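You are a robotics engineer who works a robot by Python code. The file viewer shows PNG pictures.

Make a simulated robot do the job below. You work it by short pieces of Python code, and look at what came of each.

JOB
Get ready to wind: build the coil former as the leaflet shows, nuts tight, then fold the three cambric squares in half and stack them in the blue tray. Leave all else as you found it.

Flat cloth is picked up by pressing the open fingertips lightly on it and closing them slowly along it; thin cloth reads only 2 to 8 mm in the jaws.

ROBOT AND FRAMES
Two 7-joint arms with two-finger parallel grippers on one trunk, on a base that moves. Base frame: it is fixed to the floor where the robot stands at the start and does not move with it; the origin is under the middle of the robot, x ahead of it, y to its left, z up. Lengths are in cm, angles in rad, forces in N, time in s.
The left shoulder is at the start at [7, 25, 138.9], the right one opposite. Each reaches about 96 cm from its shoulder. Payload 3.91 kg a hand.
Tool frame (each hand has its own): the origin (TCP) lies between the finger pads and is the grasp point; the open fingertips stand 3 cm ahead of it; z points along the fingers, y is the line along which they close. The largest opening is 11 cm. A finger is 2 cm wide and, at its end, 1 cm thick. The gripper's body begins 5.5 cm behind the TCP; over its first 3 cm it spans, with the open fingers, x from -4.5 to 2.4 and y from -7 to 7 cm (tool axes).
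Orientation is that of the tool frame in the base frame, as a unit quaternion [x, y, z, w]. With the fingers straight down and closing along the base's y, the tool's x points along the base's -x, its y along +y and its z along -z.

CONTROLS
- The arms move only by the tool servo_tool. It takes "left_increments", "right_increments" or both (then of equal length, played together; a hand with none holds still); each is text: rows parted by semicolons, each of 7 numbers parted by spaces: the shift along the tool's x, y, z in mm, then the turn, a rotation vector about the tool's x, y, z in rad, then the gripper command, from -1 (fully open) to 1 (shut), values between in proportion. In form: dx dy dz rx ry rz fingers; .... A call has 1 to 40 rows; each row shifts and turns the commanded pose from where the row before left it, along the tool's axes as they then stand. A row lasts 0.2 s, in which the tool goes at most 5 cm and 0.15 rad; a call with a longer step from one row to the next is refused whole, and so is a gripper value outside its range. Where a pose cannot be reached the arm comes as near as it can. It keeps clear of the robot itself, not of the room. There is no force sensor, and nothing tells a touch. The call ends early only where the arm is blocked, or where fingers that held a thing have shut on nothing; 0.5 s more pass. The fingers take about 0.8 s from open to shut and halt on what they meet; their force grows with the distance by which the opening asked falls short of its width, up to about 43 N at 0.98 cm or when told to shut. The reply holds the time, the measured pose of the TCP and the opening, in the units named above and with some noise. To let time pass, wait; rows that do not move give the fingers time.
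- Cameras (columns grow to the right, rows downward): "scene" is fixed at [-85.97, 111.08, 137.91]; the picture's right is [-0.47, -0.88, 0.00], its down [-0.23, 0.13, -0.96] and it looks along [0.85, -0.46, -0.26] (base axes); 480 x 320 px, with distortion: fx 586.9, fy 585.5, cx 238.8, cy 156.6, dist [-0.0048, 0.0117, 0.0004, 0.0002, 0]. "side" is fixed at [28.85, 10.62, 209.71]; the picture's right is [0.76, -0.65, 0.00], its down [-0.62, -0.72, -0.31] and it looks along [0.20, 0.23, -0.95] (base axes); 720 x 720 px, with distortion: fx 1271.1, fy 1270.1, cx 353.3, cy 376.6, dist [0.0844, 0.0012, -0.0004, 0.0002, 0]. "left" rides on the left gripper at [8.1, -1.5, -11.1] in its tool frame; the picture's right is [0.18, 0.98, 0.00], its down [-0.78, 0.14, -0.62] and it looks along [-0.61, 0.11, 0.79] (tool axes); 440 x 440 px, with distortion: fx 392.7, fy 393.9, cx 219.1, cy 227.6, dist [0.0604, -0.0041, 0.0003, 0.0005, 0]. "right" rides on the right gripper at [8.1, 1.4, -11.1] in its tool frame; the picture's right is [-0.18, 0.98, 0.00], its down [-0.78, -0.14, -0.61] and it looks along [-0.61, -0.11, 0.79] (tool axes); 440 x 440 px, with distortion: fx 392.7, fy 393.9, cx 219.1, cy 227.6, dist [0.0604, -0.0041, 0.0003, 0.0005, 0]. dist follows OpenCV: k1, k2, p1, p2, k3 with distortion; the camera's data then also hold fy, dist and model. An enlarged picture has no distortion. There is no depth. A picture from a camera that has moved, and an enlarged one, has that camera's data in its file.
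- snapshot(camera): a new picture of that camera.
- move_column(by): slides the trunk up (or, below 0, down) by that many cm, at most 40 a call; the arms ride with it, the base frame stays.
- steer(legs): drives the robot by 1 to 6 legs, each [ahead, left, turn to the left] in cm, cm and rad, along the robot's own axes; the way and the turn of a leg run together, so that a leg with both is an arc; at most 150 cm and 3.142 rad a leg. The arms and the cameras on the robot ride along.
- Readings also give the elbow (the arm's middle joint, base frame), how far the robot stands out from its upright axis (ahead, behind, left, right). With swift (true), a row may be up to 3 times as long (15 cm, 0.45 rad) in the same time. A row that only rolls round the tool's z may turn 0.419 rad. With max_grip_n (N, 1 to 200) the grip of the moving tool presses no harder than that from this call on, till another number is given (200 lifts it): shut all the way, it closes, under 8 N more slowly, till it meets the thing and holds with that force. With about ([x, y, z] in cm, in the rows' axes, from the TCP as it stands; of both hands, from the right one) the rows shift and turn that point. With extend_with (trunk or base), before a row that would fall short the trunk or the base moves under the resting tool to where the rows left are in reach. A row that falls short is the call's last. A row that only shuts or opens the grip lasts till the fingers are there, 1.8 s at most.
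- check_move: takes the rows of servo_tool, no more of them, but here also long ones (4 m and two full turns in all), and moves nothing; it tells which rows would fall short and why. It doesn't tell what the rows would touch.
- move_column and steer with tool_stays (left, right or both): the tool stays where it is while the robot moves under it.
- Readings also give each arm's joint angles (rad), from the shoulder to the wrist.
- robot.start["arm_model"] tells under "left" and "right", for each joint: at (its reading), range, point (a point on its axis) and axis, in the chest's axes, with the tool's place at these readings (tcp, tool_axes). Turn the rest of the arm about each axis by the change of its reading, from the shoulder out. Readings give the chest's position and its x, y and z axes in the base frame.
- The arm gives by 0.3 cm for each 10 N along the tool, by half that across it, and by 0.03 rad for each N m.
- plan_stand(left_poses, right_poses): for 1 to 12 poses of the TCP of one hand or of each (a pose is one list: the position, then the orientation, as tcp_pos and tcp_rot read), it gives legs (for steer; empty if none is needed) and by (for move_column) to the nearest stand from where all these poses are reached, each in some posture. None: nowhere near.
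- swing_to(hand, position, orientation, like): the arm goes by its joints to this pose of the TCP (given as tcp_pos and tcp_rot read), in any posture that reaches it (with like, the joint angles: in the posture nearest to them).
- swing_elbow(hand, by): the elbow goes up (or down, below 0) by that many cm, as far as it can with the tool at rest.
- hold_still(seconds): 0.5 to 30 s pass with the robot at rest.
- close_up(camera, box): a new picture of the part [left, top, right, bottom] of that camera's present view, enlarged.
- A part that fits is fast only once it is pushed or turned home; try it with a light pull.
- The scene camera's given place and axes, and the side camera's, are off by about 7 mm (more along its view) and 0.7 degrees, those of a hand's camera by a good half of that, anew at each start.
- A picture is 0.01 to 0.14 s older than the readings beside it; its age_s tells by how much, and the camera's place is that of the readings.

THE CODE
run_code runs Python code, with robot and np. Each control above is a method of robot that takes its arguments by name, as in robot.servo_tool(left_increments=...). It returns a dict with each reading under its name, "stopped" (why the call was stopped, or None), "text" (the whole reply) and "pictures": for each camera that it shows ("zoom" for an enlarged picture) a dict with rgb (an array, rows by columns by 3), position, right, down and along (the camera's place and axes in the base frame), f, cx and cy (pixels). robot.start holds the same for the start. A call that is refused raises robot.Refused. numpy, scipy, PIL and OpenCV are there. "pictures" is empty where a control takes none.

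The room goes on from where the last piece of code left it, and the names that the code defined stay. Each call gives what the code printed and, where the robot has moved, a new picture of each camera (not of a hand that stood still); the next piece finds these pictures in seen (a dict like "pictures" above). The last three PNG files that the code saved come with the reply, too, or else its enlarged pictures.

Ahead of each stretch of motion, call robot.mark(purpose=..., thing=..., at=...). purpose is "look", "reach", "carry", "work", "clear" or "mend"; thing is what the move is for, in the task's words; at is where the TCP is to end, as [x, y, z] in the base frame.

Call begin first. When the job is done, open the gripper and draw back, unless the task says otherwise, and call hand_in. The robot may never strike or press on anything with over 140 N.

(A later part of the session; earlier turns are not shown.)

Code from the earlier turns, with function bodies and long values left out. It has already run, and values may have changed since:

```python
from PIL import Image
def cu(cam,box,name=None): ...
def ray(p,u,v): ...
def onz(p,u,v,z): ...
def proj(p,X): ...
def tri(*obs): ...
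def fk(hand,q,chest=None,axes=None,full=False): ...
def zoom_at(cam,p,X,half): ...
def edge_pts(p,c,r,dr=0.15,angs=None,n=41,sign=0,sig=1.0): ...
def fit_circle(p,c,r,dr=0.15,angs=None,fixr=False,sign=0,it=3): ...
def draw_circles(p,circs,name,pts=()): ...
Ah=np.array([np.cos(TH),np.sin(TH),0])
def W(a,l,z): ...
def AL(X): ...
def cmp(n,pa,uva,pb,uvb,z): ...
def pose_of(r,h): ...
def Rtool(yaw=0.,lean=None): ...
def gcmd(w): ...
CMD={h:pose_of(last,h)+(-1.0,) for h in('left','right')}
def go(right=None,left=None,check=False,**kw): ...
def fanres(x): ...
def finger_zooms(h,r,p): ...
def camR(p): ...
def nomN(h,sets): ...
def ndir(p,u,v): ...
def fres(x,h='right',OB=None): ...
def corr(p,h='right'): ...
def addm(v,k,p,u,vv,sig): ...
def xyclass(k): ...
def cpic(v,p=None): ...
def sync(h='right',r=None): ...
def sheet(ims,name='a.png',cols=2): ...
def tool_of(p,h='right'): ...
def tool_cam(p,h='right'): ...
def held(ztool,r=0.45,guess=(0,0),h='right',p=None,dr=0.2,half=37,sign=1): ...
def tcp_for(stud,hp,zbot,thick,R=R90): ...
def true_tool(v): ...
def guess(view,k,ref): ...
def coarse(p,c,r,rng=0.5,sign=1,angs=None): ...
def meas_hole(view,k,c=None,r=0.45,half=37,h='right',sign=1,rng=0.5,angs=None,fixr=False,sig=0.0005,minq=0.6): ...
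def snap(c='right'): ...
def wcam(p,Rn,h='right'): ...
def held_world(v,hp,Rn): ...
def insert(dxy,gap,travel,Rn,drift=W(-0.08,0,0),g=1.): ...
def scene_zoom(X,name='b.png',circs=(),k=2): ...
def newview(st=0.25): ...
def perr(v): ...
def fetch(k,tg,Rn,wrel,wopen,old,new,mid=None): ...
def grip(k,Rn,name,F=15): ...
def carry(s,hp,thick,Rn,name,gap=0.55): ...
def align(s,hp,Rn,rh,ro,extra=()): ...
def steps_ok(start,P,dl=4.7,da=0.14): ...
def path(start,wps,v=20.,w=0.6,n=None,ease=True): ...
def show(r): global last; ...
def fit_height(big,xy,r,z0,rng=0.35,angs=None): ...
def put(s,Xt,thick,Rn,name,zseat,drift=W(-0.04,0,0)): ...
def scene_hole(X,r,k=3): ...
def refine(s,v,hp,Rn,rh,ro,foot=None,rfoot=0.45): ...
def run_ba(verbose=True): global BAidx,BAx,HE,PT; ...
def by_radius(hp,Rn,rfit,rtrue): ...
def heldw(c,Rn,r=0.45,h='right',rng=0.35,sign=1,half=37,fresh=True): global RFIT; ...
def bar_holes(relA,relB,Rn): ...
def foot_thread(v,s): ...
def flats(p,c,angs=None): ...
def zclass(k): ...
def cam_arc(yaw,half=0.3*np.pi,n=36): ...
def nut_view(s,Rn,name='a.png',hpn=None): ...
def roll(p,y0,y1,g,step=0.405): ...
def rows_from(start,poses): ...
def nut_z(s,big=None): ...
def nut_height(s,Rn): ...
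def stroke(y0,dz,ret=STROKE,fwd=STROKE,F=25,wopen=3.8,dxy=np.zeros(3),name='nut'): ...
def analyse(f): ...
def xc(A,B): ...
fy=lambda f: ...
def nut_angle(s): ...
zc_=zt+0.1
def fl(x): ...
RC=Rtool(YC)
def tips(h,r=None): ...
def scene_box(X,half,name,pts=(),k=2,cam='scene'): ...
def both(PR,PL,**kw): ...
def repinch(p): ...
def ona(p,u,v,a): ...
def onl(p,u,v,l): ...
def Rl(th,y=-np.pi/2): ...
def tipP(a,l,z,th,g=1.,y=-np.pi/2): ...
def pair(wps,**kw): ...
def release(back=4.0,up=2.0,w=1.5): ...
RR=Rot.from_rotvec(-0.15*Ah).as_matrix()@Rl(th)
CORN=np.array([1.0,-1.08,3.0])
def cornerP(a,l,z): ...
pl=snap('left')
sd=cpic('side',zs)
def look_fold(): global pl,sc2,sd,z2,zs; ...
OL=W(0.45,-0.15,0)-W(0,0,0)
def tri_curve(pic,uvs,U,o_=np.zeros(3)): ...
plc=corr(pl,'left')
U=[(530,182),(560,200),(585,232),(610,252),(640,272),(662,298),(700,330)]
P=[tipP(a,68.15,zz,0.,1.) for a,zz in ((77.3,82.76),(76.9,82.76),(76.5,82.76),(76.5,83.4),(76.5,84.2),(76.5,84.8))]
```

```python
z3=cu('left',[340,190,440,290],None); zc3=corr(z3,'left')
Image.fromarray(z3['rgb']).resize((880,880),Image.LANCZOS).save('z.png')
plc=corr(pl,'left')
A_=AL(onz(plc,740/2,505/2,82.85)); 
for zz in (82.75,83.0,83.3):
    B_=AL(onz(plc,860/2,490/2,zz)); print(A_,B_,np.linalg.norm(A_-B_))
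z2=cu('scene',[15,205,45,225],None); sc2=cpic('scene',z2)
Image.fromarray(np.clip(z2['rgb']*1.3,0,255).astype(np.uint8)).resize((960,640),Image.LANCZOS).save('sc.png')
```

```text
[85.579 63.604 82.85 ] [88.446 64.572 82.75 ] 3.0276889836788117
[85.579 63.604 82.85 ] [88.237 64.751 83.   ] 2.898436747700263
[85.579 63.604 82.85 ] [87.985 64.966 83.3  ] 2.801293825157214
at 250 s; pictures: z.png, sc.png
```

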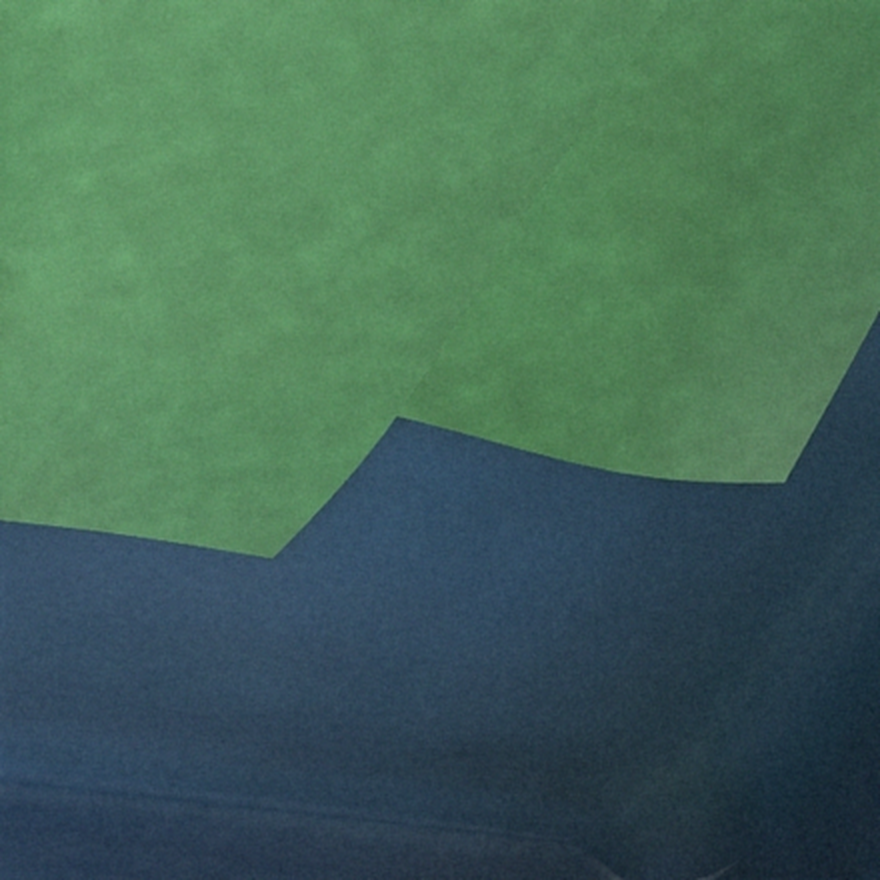

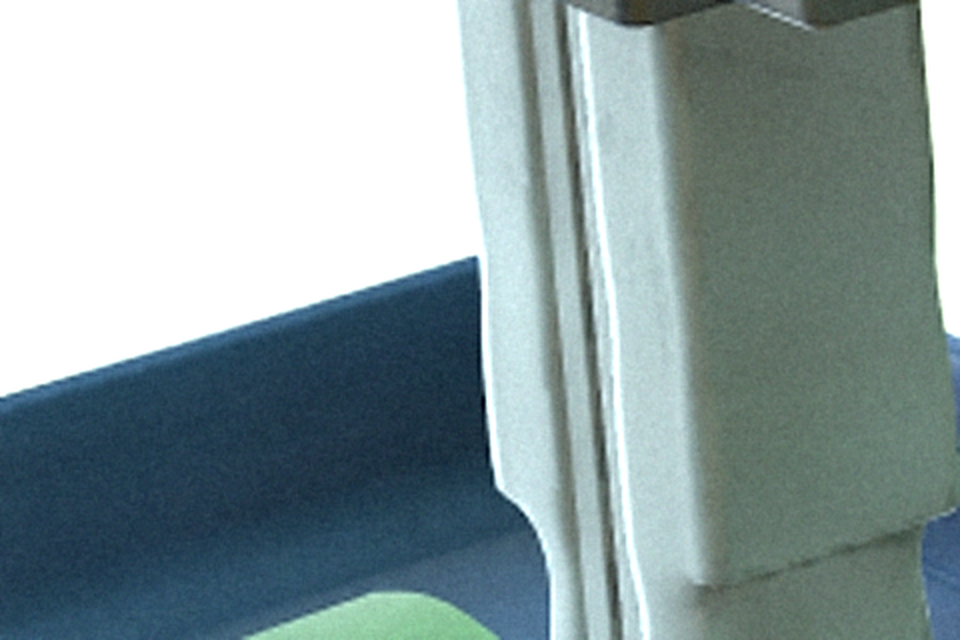

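```python
U=[(0,492),(100,463),(200,428),(260,405),(310,387),(370,370),(420,364),(480,362),(600,355)]
z2=cu('scene',[15,215,75,255],None); sc2=cpic('scene',z2)
tri_curve(sd,[(20,455),(35,482),(60,507),(110,548),(160,580),(215,612)],U)
for uv in ((0,461),(25,467)): print('line9',AL(onz(sd,*uv,82.75)))
for uv in ((409,270),(408,200),(415,80)): print('line9 told',AL(onz(plc,uv[0]/2,uv[1]/2,82.75)))
EL=W(-0.05,0.33,-0.03)-W(0,0,0)
def edgeP(a,l,zz,ph):
    R=Rtool(-np.pi/2,-ph*Ah); return (W(a,l,zz)-EL-R@np.array([1.,0,3.]),R,1.)
print(AL(edgeP(76,68.7,83,0.42)[0]),AL(edgeP(76,68.7,83,0.42)[1][:,2]),AL(edgeP(76,68.7,83,0.42)[1][:,0]))
P=[edgeP(76.3,69.2,84.7,0.14),edgeP(76.0,68.9,84.6,0.28),edgeP(75.8,68.7,84.35,0.42),edgeP(75.8,68.7,83.95,0.42),edgeP(76.1,68.7,83.6,0.42),edgeP(76.45,68.7,83.2,0.42),edgeP(76.65,68.7,82.9,0.40),edgeP(76.7,68.7,82.85,0.3),edgeP(76.7,68.7,82.85,0.2),edgeP(76.7,68.7,82.85,0.1),edgeP(76.7,68.7,82.85,0.0)]
go(left=P,check=True);
```

```text
(20, 455) (0.2, array([76.19, 68.09, 83.7 ]), array([436., 363.]))
(35, 482) (0.0, array([75.89, 67.62, 83.64]), array([477., 362.]))
(60, 507) (0.2, array([75.73, 67.04, 83.54]), array([519., 359.]))
(110, 548) (0.1, array([75.55, 65.99, 83.3 ]), array([590., 356.]))
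(160, 580) (0.3, array([75.54, 65.06, 83.02]), array([648., 354.]))
(215, 612) (0.7, array([75.57, 64.07, 82.7 ]), array([707., 354.]))
line9 [76.275 68.847 82.75 ]
line9 [76.378 68.407 82.75 ]
line9 told [75.904 68.611 82.75 ]
line9 told [75.65  70.098 82.75 ]
line9 told [75.437 72.303 82.75 ]
[76.05  68.68  86.177] [-0.    -0.408 -0.913] [-0.     0.913 -0.408]
every row is in reach
at 250 s; pictures: scene, side, 551_zoom.png
```

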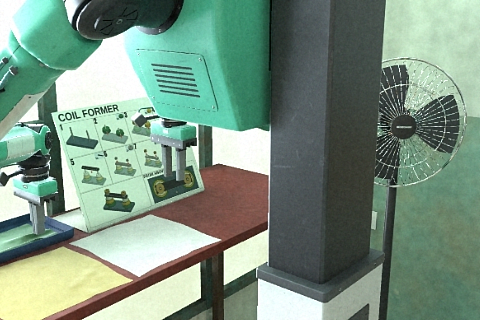

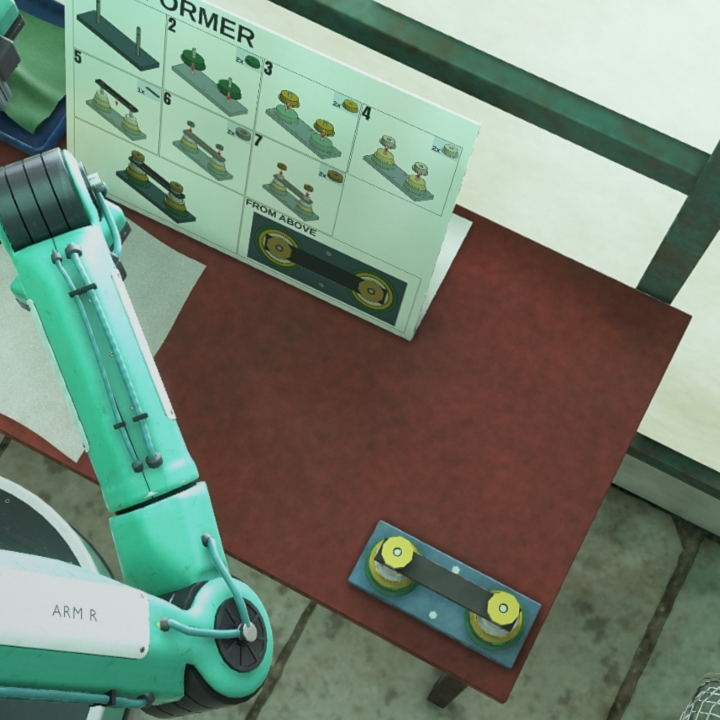

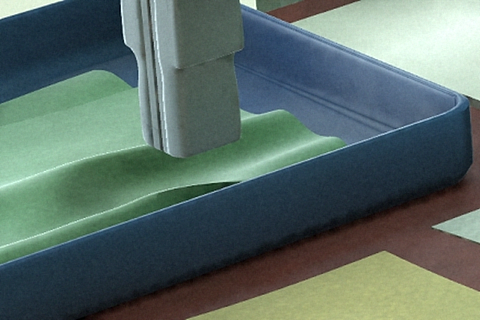

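```python
robot.mark(purpose='mend',thing='green cambric square: smooth the fold',at=list(map(float,edgeP(76.8,68.9,82.85,0.42)[0])))
P=[edgeP(76.3,69.3,84.6,0.14),edgeP(76.1,69.1,84.45,0.28),edgeP(75.95,68.95,84.15,0.42),edgeP(75.95,68.9,83.7,0.42),edgeP(76.25,68.9,83.45,0.42),edgeP(76.6,68.9,83.15,0.42),edgeP(76.8,68.9,82.88,0.42)]
r=go(left=P)
p_,R_=pose_of(r,'left'); print(AL(p_+R_@np.array([1,0,3.])))
look_fold()
```

```text
t 251.5 stopped None
  left AL [76.817 69.276 86.05 ] grip 0.0 q [0.714, 0.363, -1.082, 1.246, 1.126, -1.136, -0.923] elbow [ 49. 101. 111.]
  right AL [58.45  42.798 98.52 ] grip 3.25 q [0.297, 0.616, -0.672, 2.124, 0.696, -1.878, 2.468] elbow [ 34.  16. 108.]
left err AL [-0.033  0.396 -0.007] rot [ 0.001 -0.    -0.003]
[76.818 68.968 82.903]
at 252 s; pictures: scene, left, side, s.png, sc.png, l.png
```

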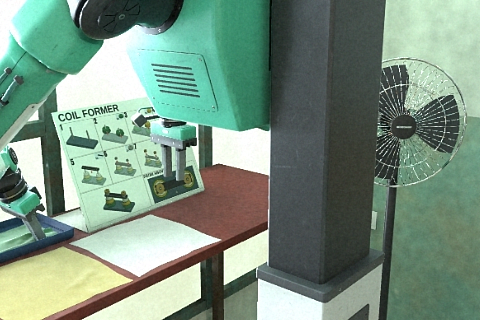

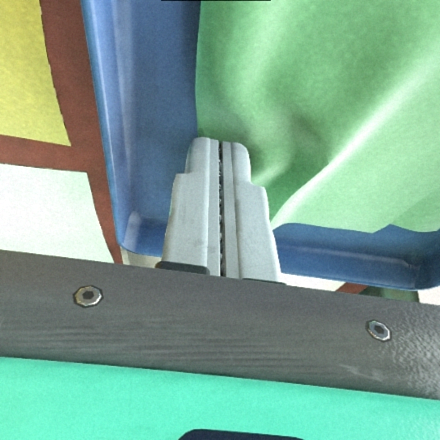

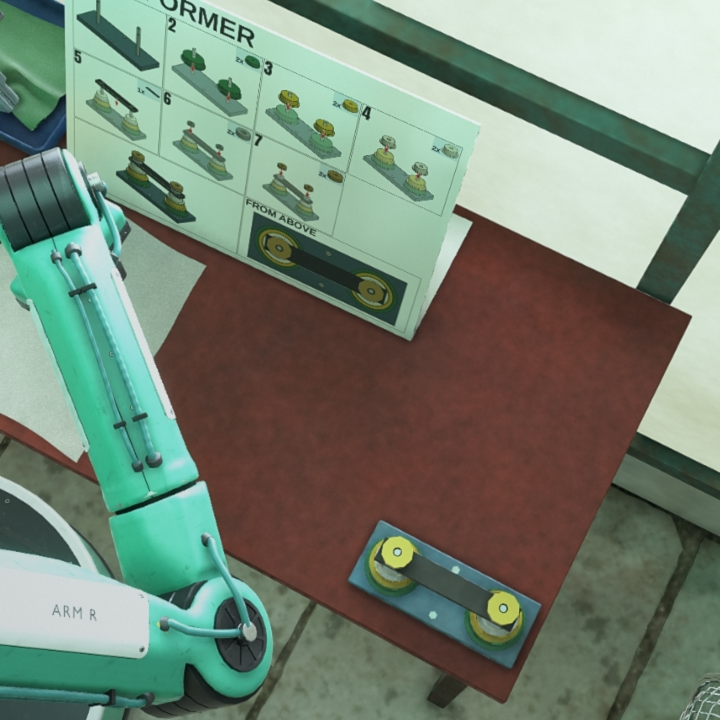

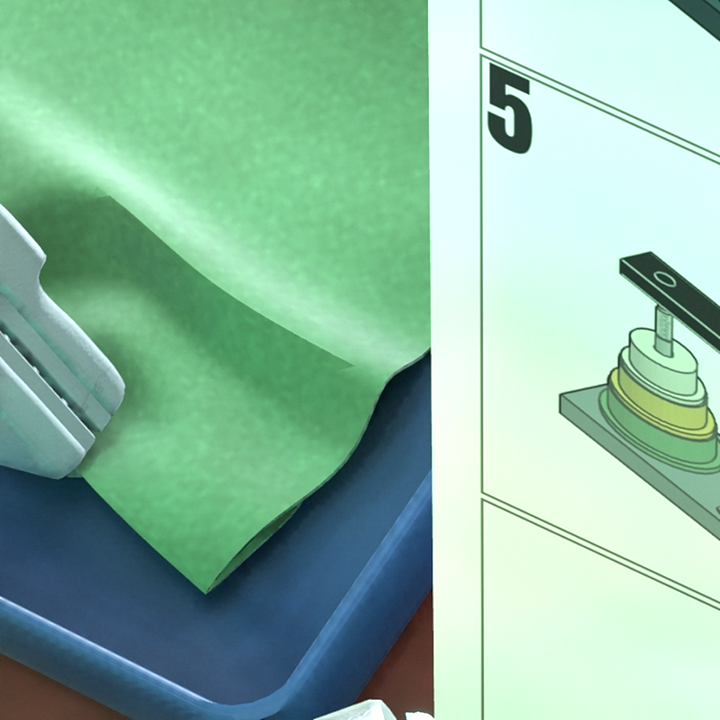

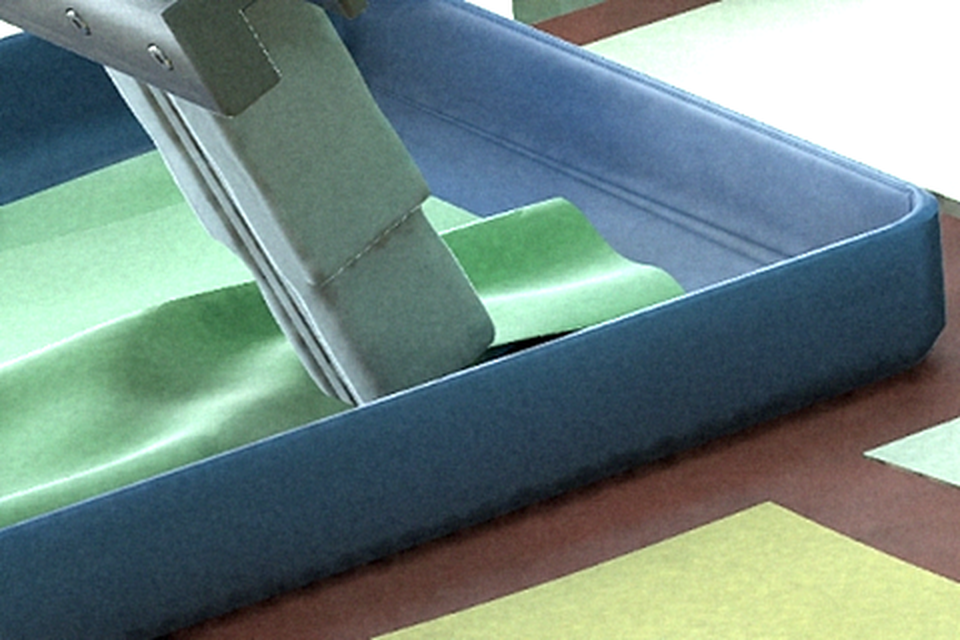

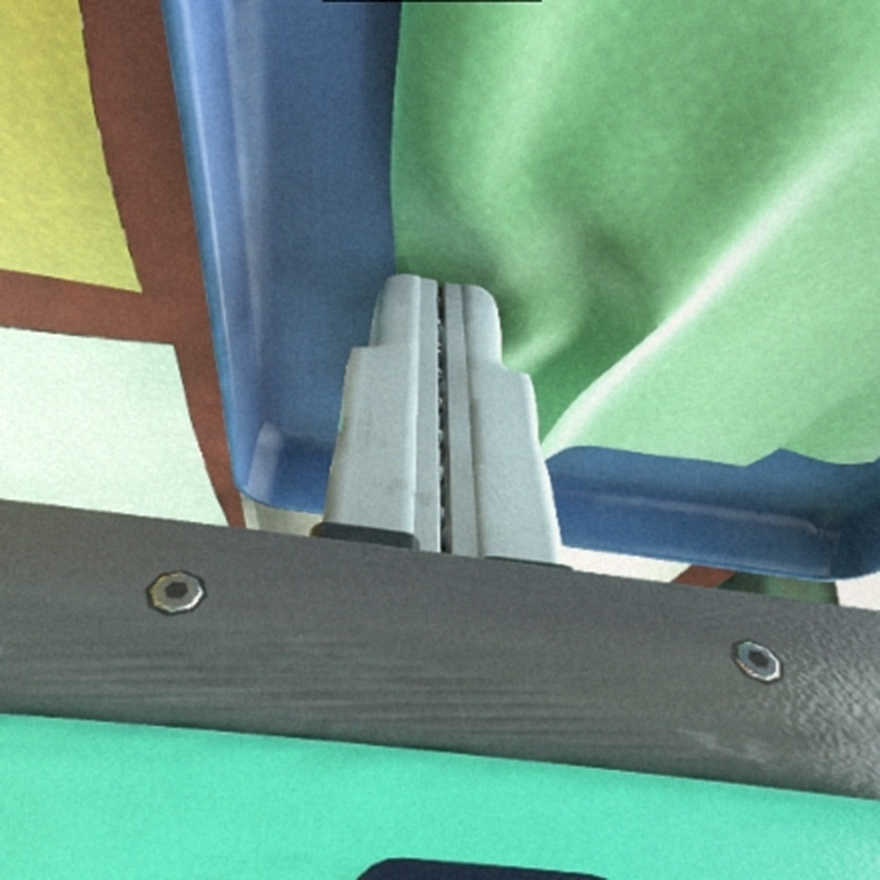

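```python
def cornerL(a,l,zz): return (W(a,l,zz)-EL-RR@CORN,RR,1.)
P=path(CMD['left'],[edgeP(76.9,68.9,85.0,0.40),cornerL(81.5,66.0,85.6),cornerL(84.1,64.1,83.9)],v=10,w=0.6)
print(len(P),[AL(q[0]+3*q[1][:,2]).round(1) for q in P])
rr=robot.check_move(left_increments=rows_from(CMD['left'],P+[cornerL(84.1,64.1,82.8),cornerL(87,65,82.8)])); print(rr['text'])
if 'every row' in rr['text']:
    robot.mark(purpose='mend',thing='green cambric square: even up the top layer',at=list(map(float,P[-1][0])))
    r=go(left=P)
    p_,R_=pose_of(r,'left'); print(AL(p_+R_@CORN))
    look_fold()
```

```text
10 [array([76.9, 67.7, 83.8]), array([76.9, 67.7, 85.2]), array([77.4, 67.6, 85.6]), array([78.4, 67.1, 85.8]), array([79.8, 66.3, 86. ]), array([81.3, 65.4, 86.1]), array([82.7, 64.7, 86.2]), array([83.9, 63.7, 85.6]), array([84.8, 63.1, 84.8]), array([85.1, 62.8, 84.5])]
every row is in reach
t 254.0 stopped None
  left AL [83.84  63.624 87.28 ] grip 0.0 q [0.787, 0.194, -1.211, 1.176, 0.508, -1.047, -0.529] elbow [ 52.  94. 112.]
  right AL [58.439 42.77  98.52 ] grip 3.25 q [0.297, 0.616, -0.672, 2.126, 0.695, -1.878, 2.47] elbow [ 34.  16. 108.]
left err AL [-0.022  0.368  0.061] rot [ 0.002 -0.     0.003]
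[84.127 64.144 83.992]
at 254 s; pictures: scene, left, side, s.png, sc.png, l.png
```

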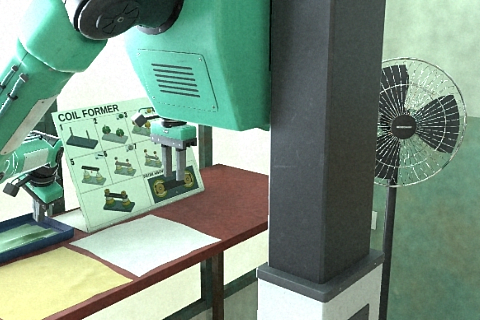

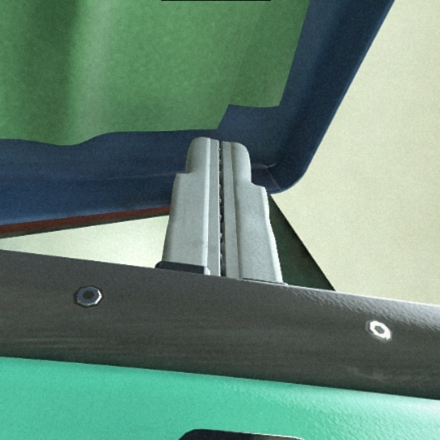

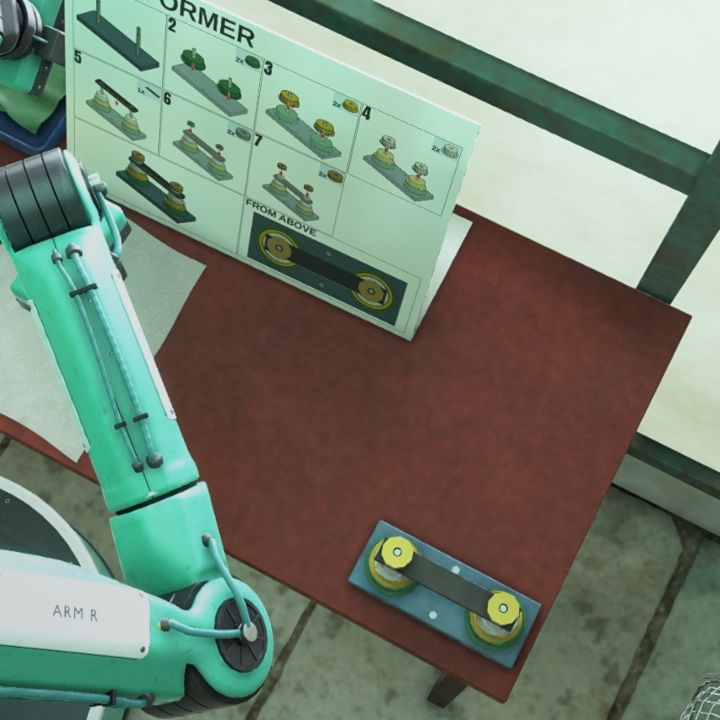

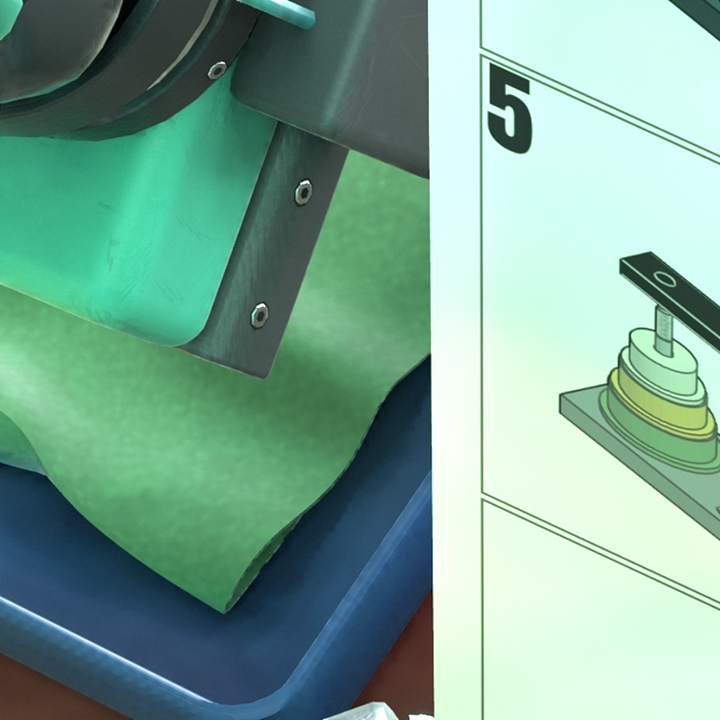

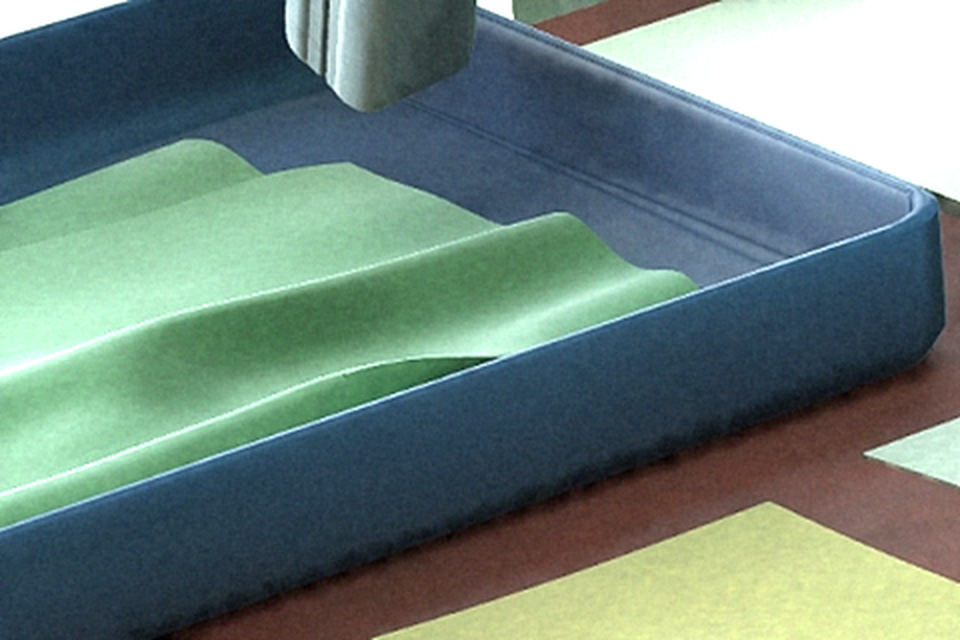

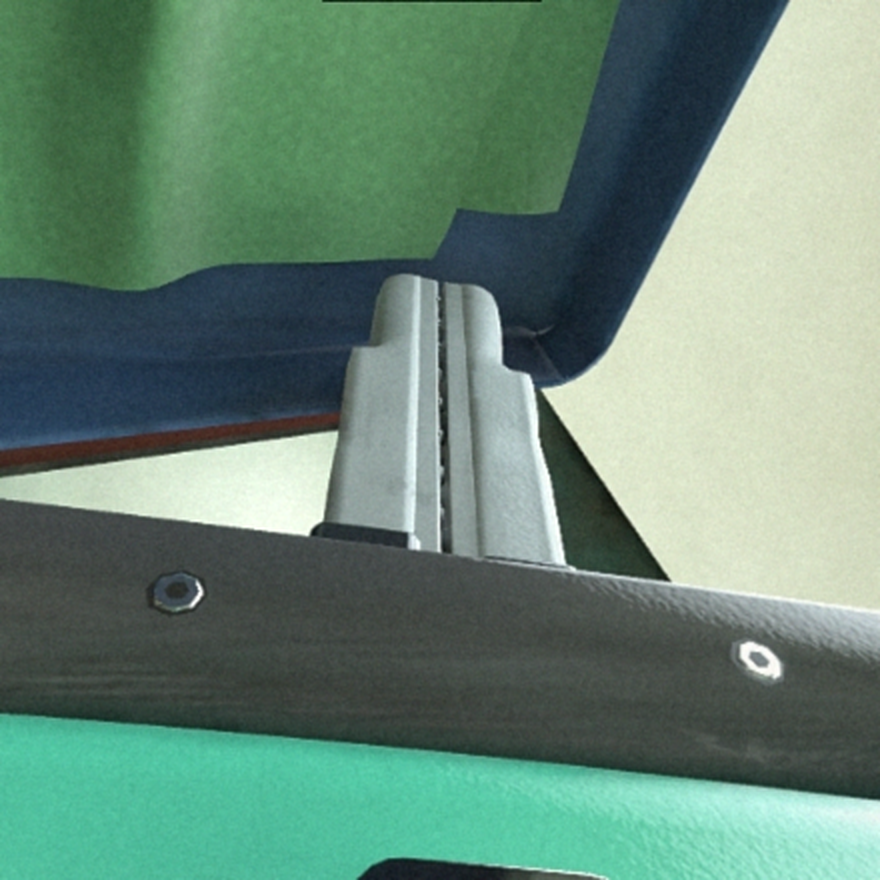

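```python
plc=corr(pl,'left')
for nm,uv in (('top corner',(434,259)),('crossing',(457,209)),('bottom corner',(558,211)),('top edge',(350,261)),('top edge',(280,263)),('top edge',(220,265))): print(nm,AL(onz(plc,uv[0]/2,uv[1]/2,82.75)))
```

```text
top corner [85.837 63.431 82.75 ]
crossing [86.049 64.611 82.75 ]
bottom corner [88.556 64.559 82.75 ]
top edge [83.931 63.438 82.75 ]
top edge [82.487 63.431 82.75 ]
top edge [81.342 63.416 82.75 ]
at 254 s; pictures: none, as the robot has not moved
```

```python
robot.mark(purpose='mend',thing='green cambric square: even up the top layer',at=list(map(float,cornerL(85.5,64.0,82.6)[0])))
P=[cornerL(84.1,63.85,83.2),cornerL(84.1,63.85,82.75),cornerL(84.1,63.85,82.58),cornerL(84.45,63.87,82.58),cornerL(85.0,63.9,82.58),cornerL(85.5,63.95,82.58)]
r=go(left=P)
p_,R_=pose_of(r,'left'); print(AL(p_+R_@CORN))
look_fold()
```

```text
t 255.6 stopped None
  left AL [85.209 63.523 85.96 ] grip 0.0 q [0.808, 0.161, -1.229, 1.082, 0.532, -0.991, -0.553] elbow [ 53.  93. 112.]
  right AL [58.422 42.755 98.52 ] grip 3.25 q [0.298, 0.616, -0.672, 2.126, 0.696, -1.88, 2.47] elbow [ 34.  16. 108.]
left err AL [-0.053  0.417  0.061] rot [ 0.002 -0.     0.003]
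[85.496 64.043 82.672]
at 256 s; pictures: scene, left, side, s.png, sc.png, l.png
```

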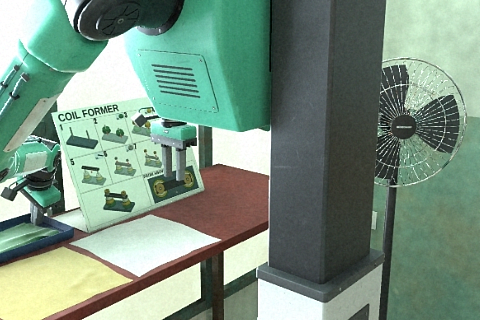

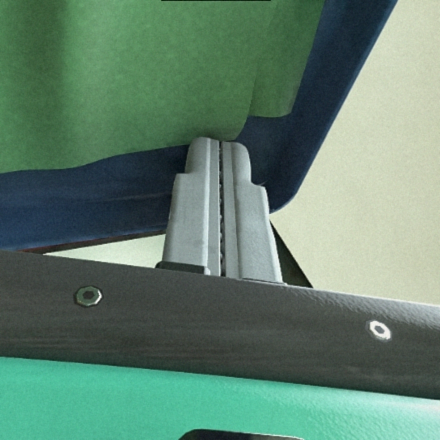

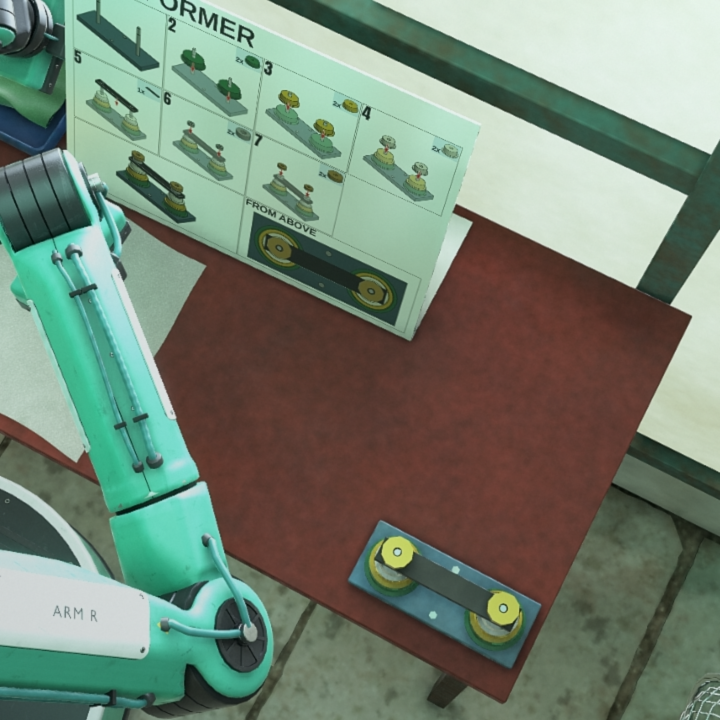

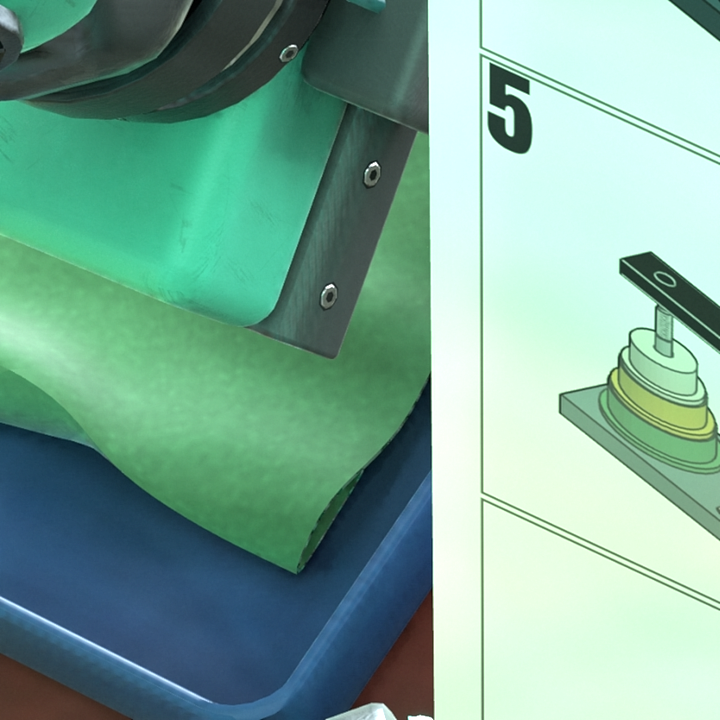

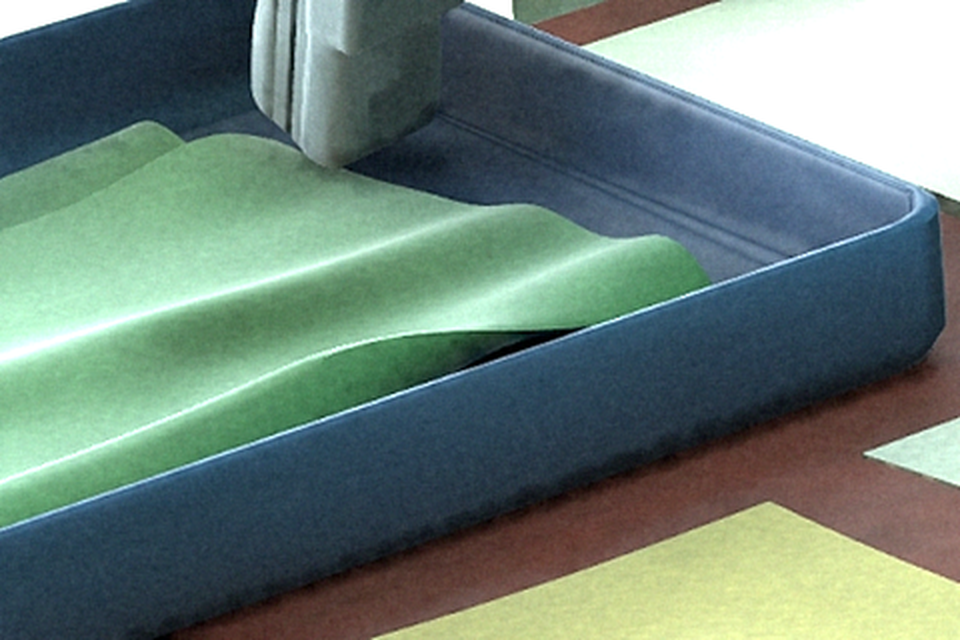

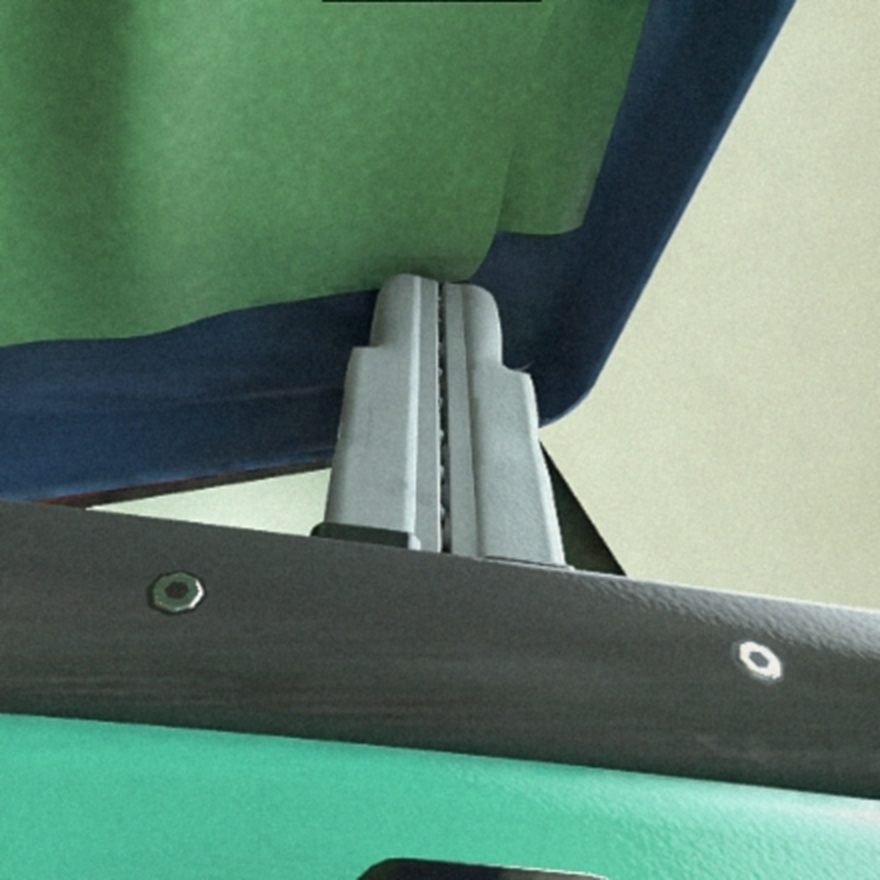

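```python
T=tipP(77.5,66,93.0,0.25,gcmd(1.5))
robot.mark(purpose='clear',thing='green cambric square',at=list(map(float,T[0])))
P=path(CMD['left'],[cornerL(85.4,64.0,85.0),(W(83.0,64.8,91.0),Rl(0.4),1.),T],v=14)
r=go(left=P)
look_fold()
```

```text
t 257.7 stopped None
  left AL [76.659 66.349 95.88 ] grip 1.61 q [0.845, 0.305, -1.21, 1.532, 0.653, -1.503, -0.482] elbow [ 53.  98. 114.]
  right AL [58.452 42.776 98.52 ] grip 3.25 q [0.298, 0.616, -0.672, 2.126, 0.696, -1.881, 2.47] elbow [ 34.  16. 108.]
left err AL [-0.099  0.349 -0.027] rot [ 0.    -0.004  0.002]
at 258 s; pictures: scene, left, side, s.png, sc.png, l.png
```

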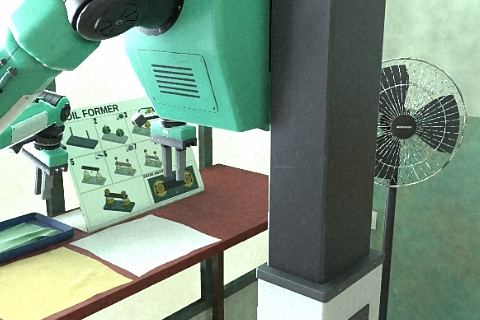

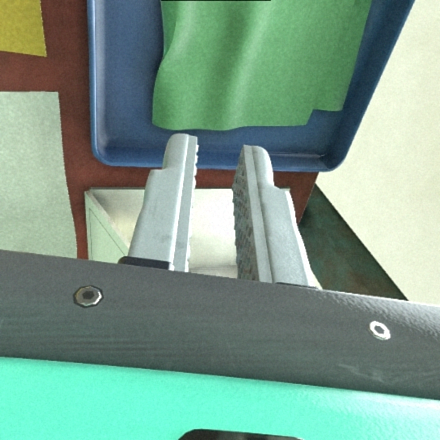

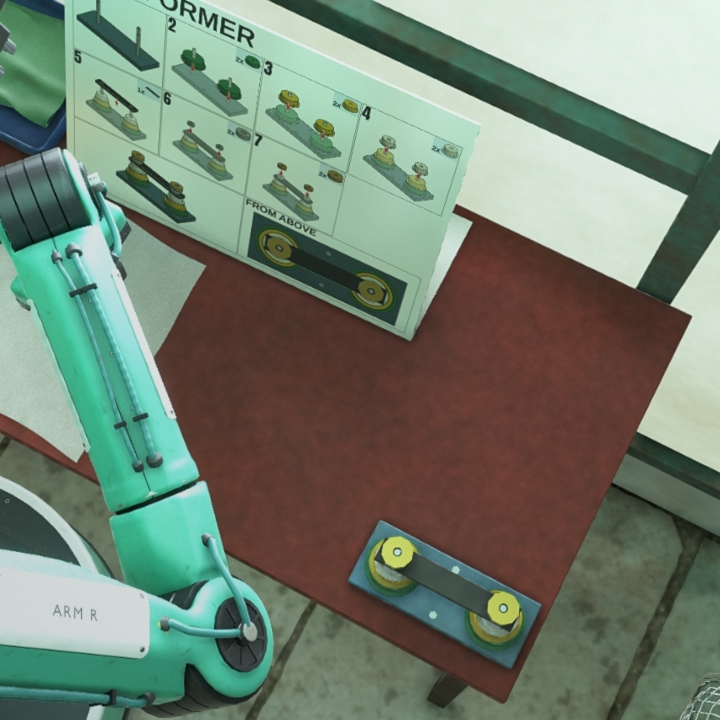

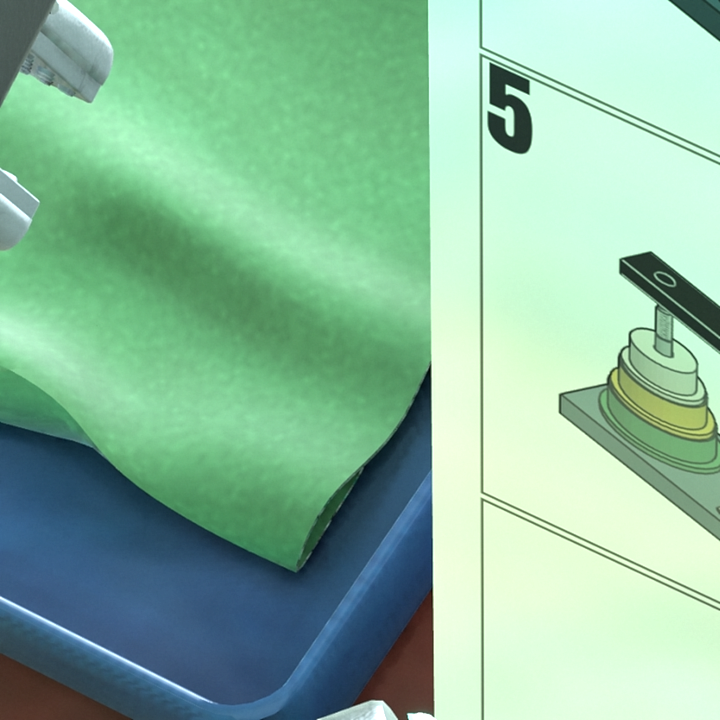

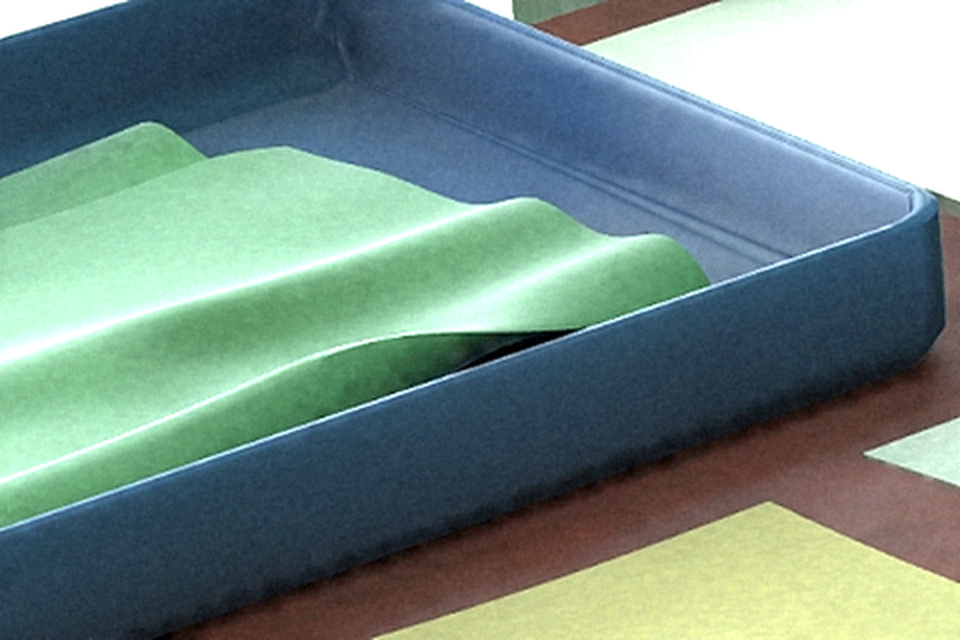

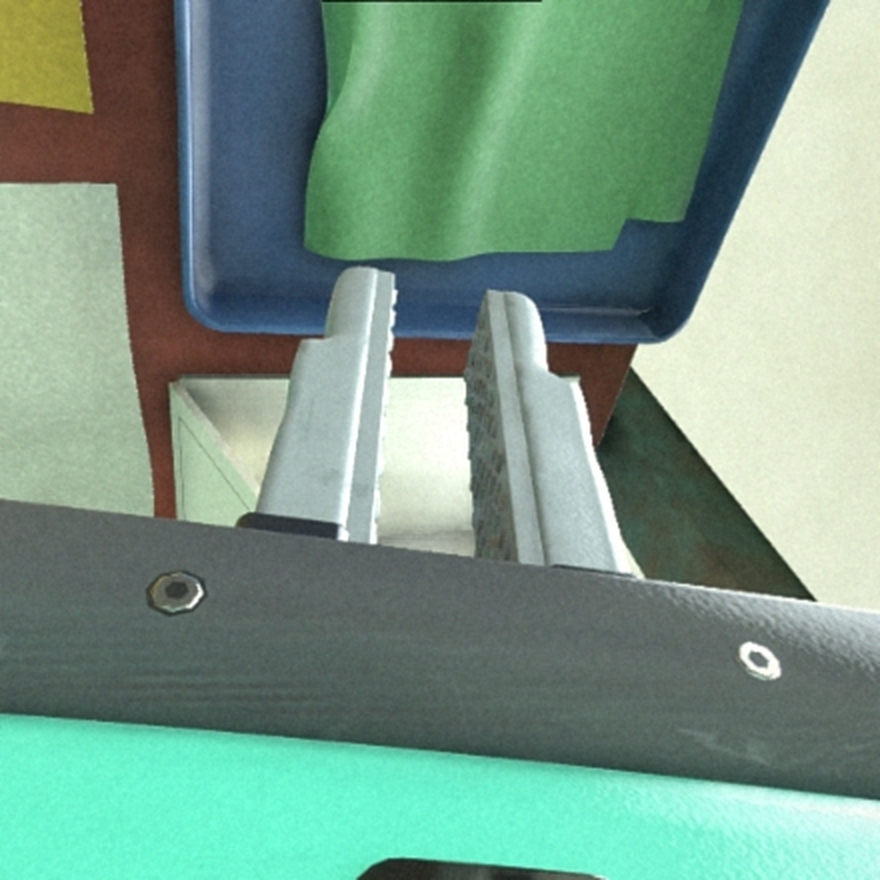

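```python
plc=corr(pl,'left')
def tri2(uv,uvs):
    q=dict(plc); q['position']=np.array(plc['position'])+OL
    return tri((q,uv[0]/2,uv[1]/2),(sc2,uvs[0]/2,uvs[1]/2))
A_,e1=tri2((613,249),(288,147)); B_,e2=tri2((685,221),(148,122))
print(AL(A_),e1,AL(B_),e2,'gap',np.linalg.norm(A_-B_))
print(AL(onz(plc,613/2,249/2,82.8)),AL(onz(plc,685/2,221/2,83.0)))
p=snap('right'); pc=corr(p,'right'); Image.fromarray(p['rgb']).resize((880,880),Image.LANCZOS).save('r.png')
print(zc_)
```

```text
[87.585 63.547 82.738] [0.012, 0.012] [89.788 64.718 82.942] [0.081, 0.081] gap 2.5022530871558644
[87.092 63.713 82.8  ] [89.337 64.96  83.   ]
82.2620344695707
at 258 s; pictures: r.png
```

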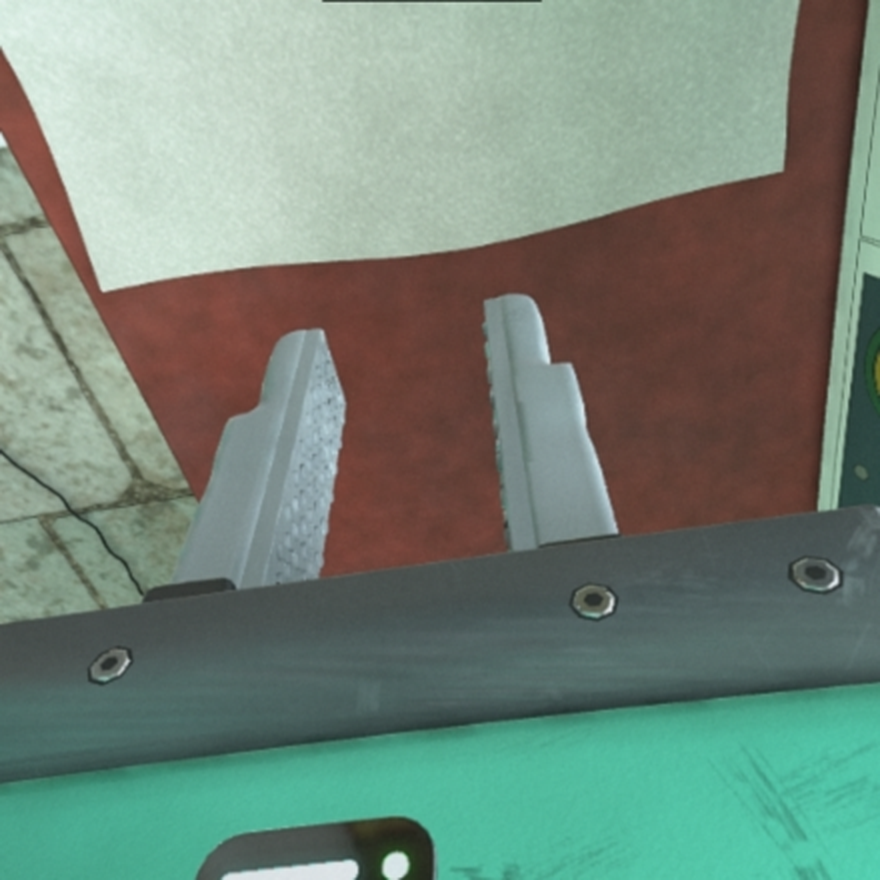

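```python
TL=(W(58.9,63.0,98.5),RC,gcmd(3.4))
robot.mark(purpose='reach',thing='white cambric square',at=list(map(float,TL[0])))
P=path(CMD['left'],[(W(66,65,97.8),Rl(0.1),gcmd(2.6)),TL],v=20)
r=go(left=P)
pl=snap('left'); plc=corr(pl,'left'); Image.fromarray(pl['rgb']).resize((880,880),Image.LANCZOS).save('l.png')
p=snap('right'); pc=corr(p,'right')
for nm,uv in (('near right',(103,292)),('far right',(784,171)),('edge',(280,265)),('edge',(440,253)),('edge',(600,218)),('near edge',(50,145)),('far edge',(790,60))): print(nm,AL(onz(pc,uv[0]/2-.25,uv[1]/2-.25,zc_)))
```

```text
t 259.4 stopped None
  left AL [58.824 63.3   98.5  ] grip 3.22 q [0.723, 0.309, -1.234, 1.901, 0.799, -1.806, -0.234] elbow [ 49.  99. 110.]
  right AL [58.452 42.776 98.51 ] grip 3.25 q [0.298, 0.616, -0.672, 2.124, 0.696, -1.88, 2.468] elbow [ 34.  16. 108.]
left err AL [-0.076  0.3    0.   ] rot [-0.  0.  0.]
near right [45.791 40.375 82.262]
far right [70.927 39.761 82.262]
edge [52.666 40.108 82.262]
edge [58.634 39.363 82.262]
edge [64.573 39.46  82.262]
near edge [46.53  45.641 82.262]
far edge [70.826 43.302 82.262]
at 259 s; pictures: scene, left, side, l.png
```

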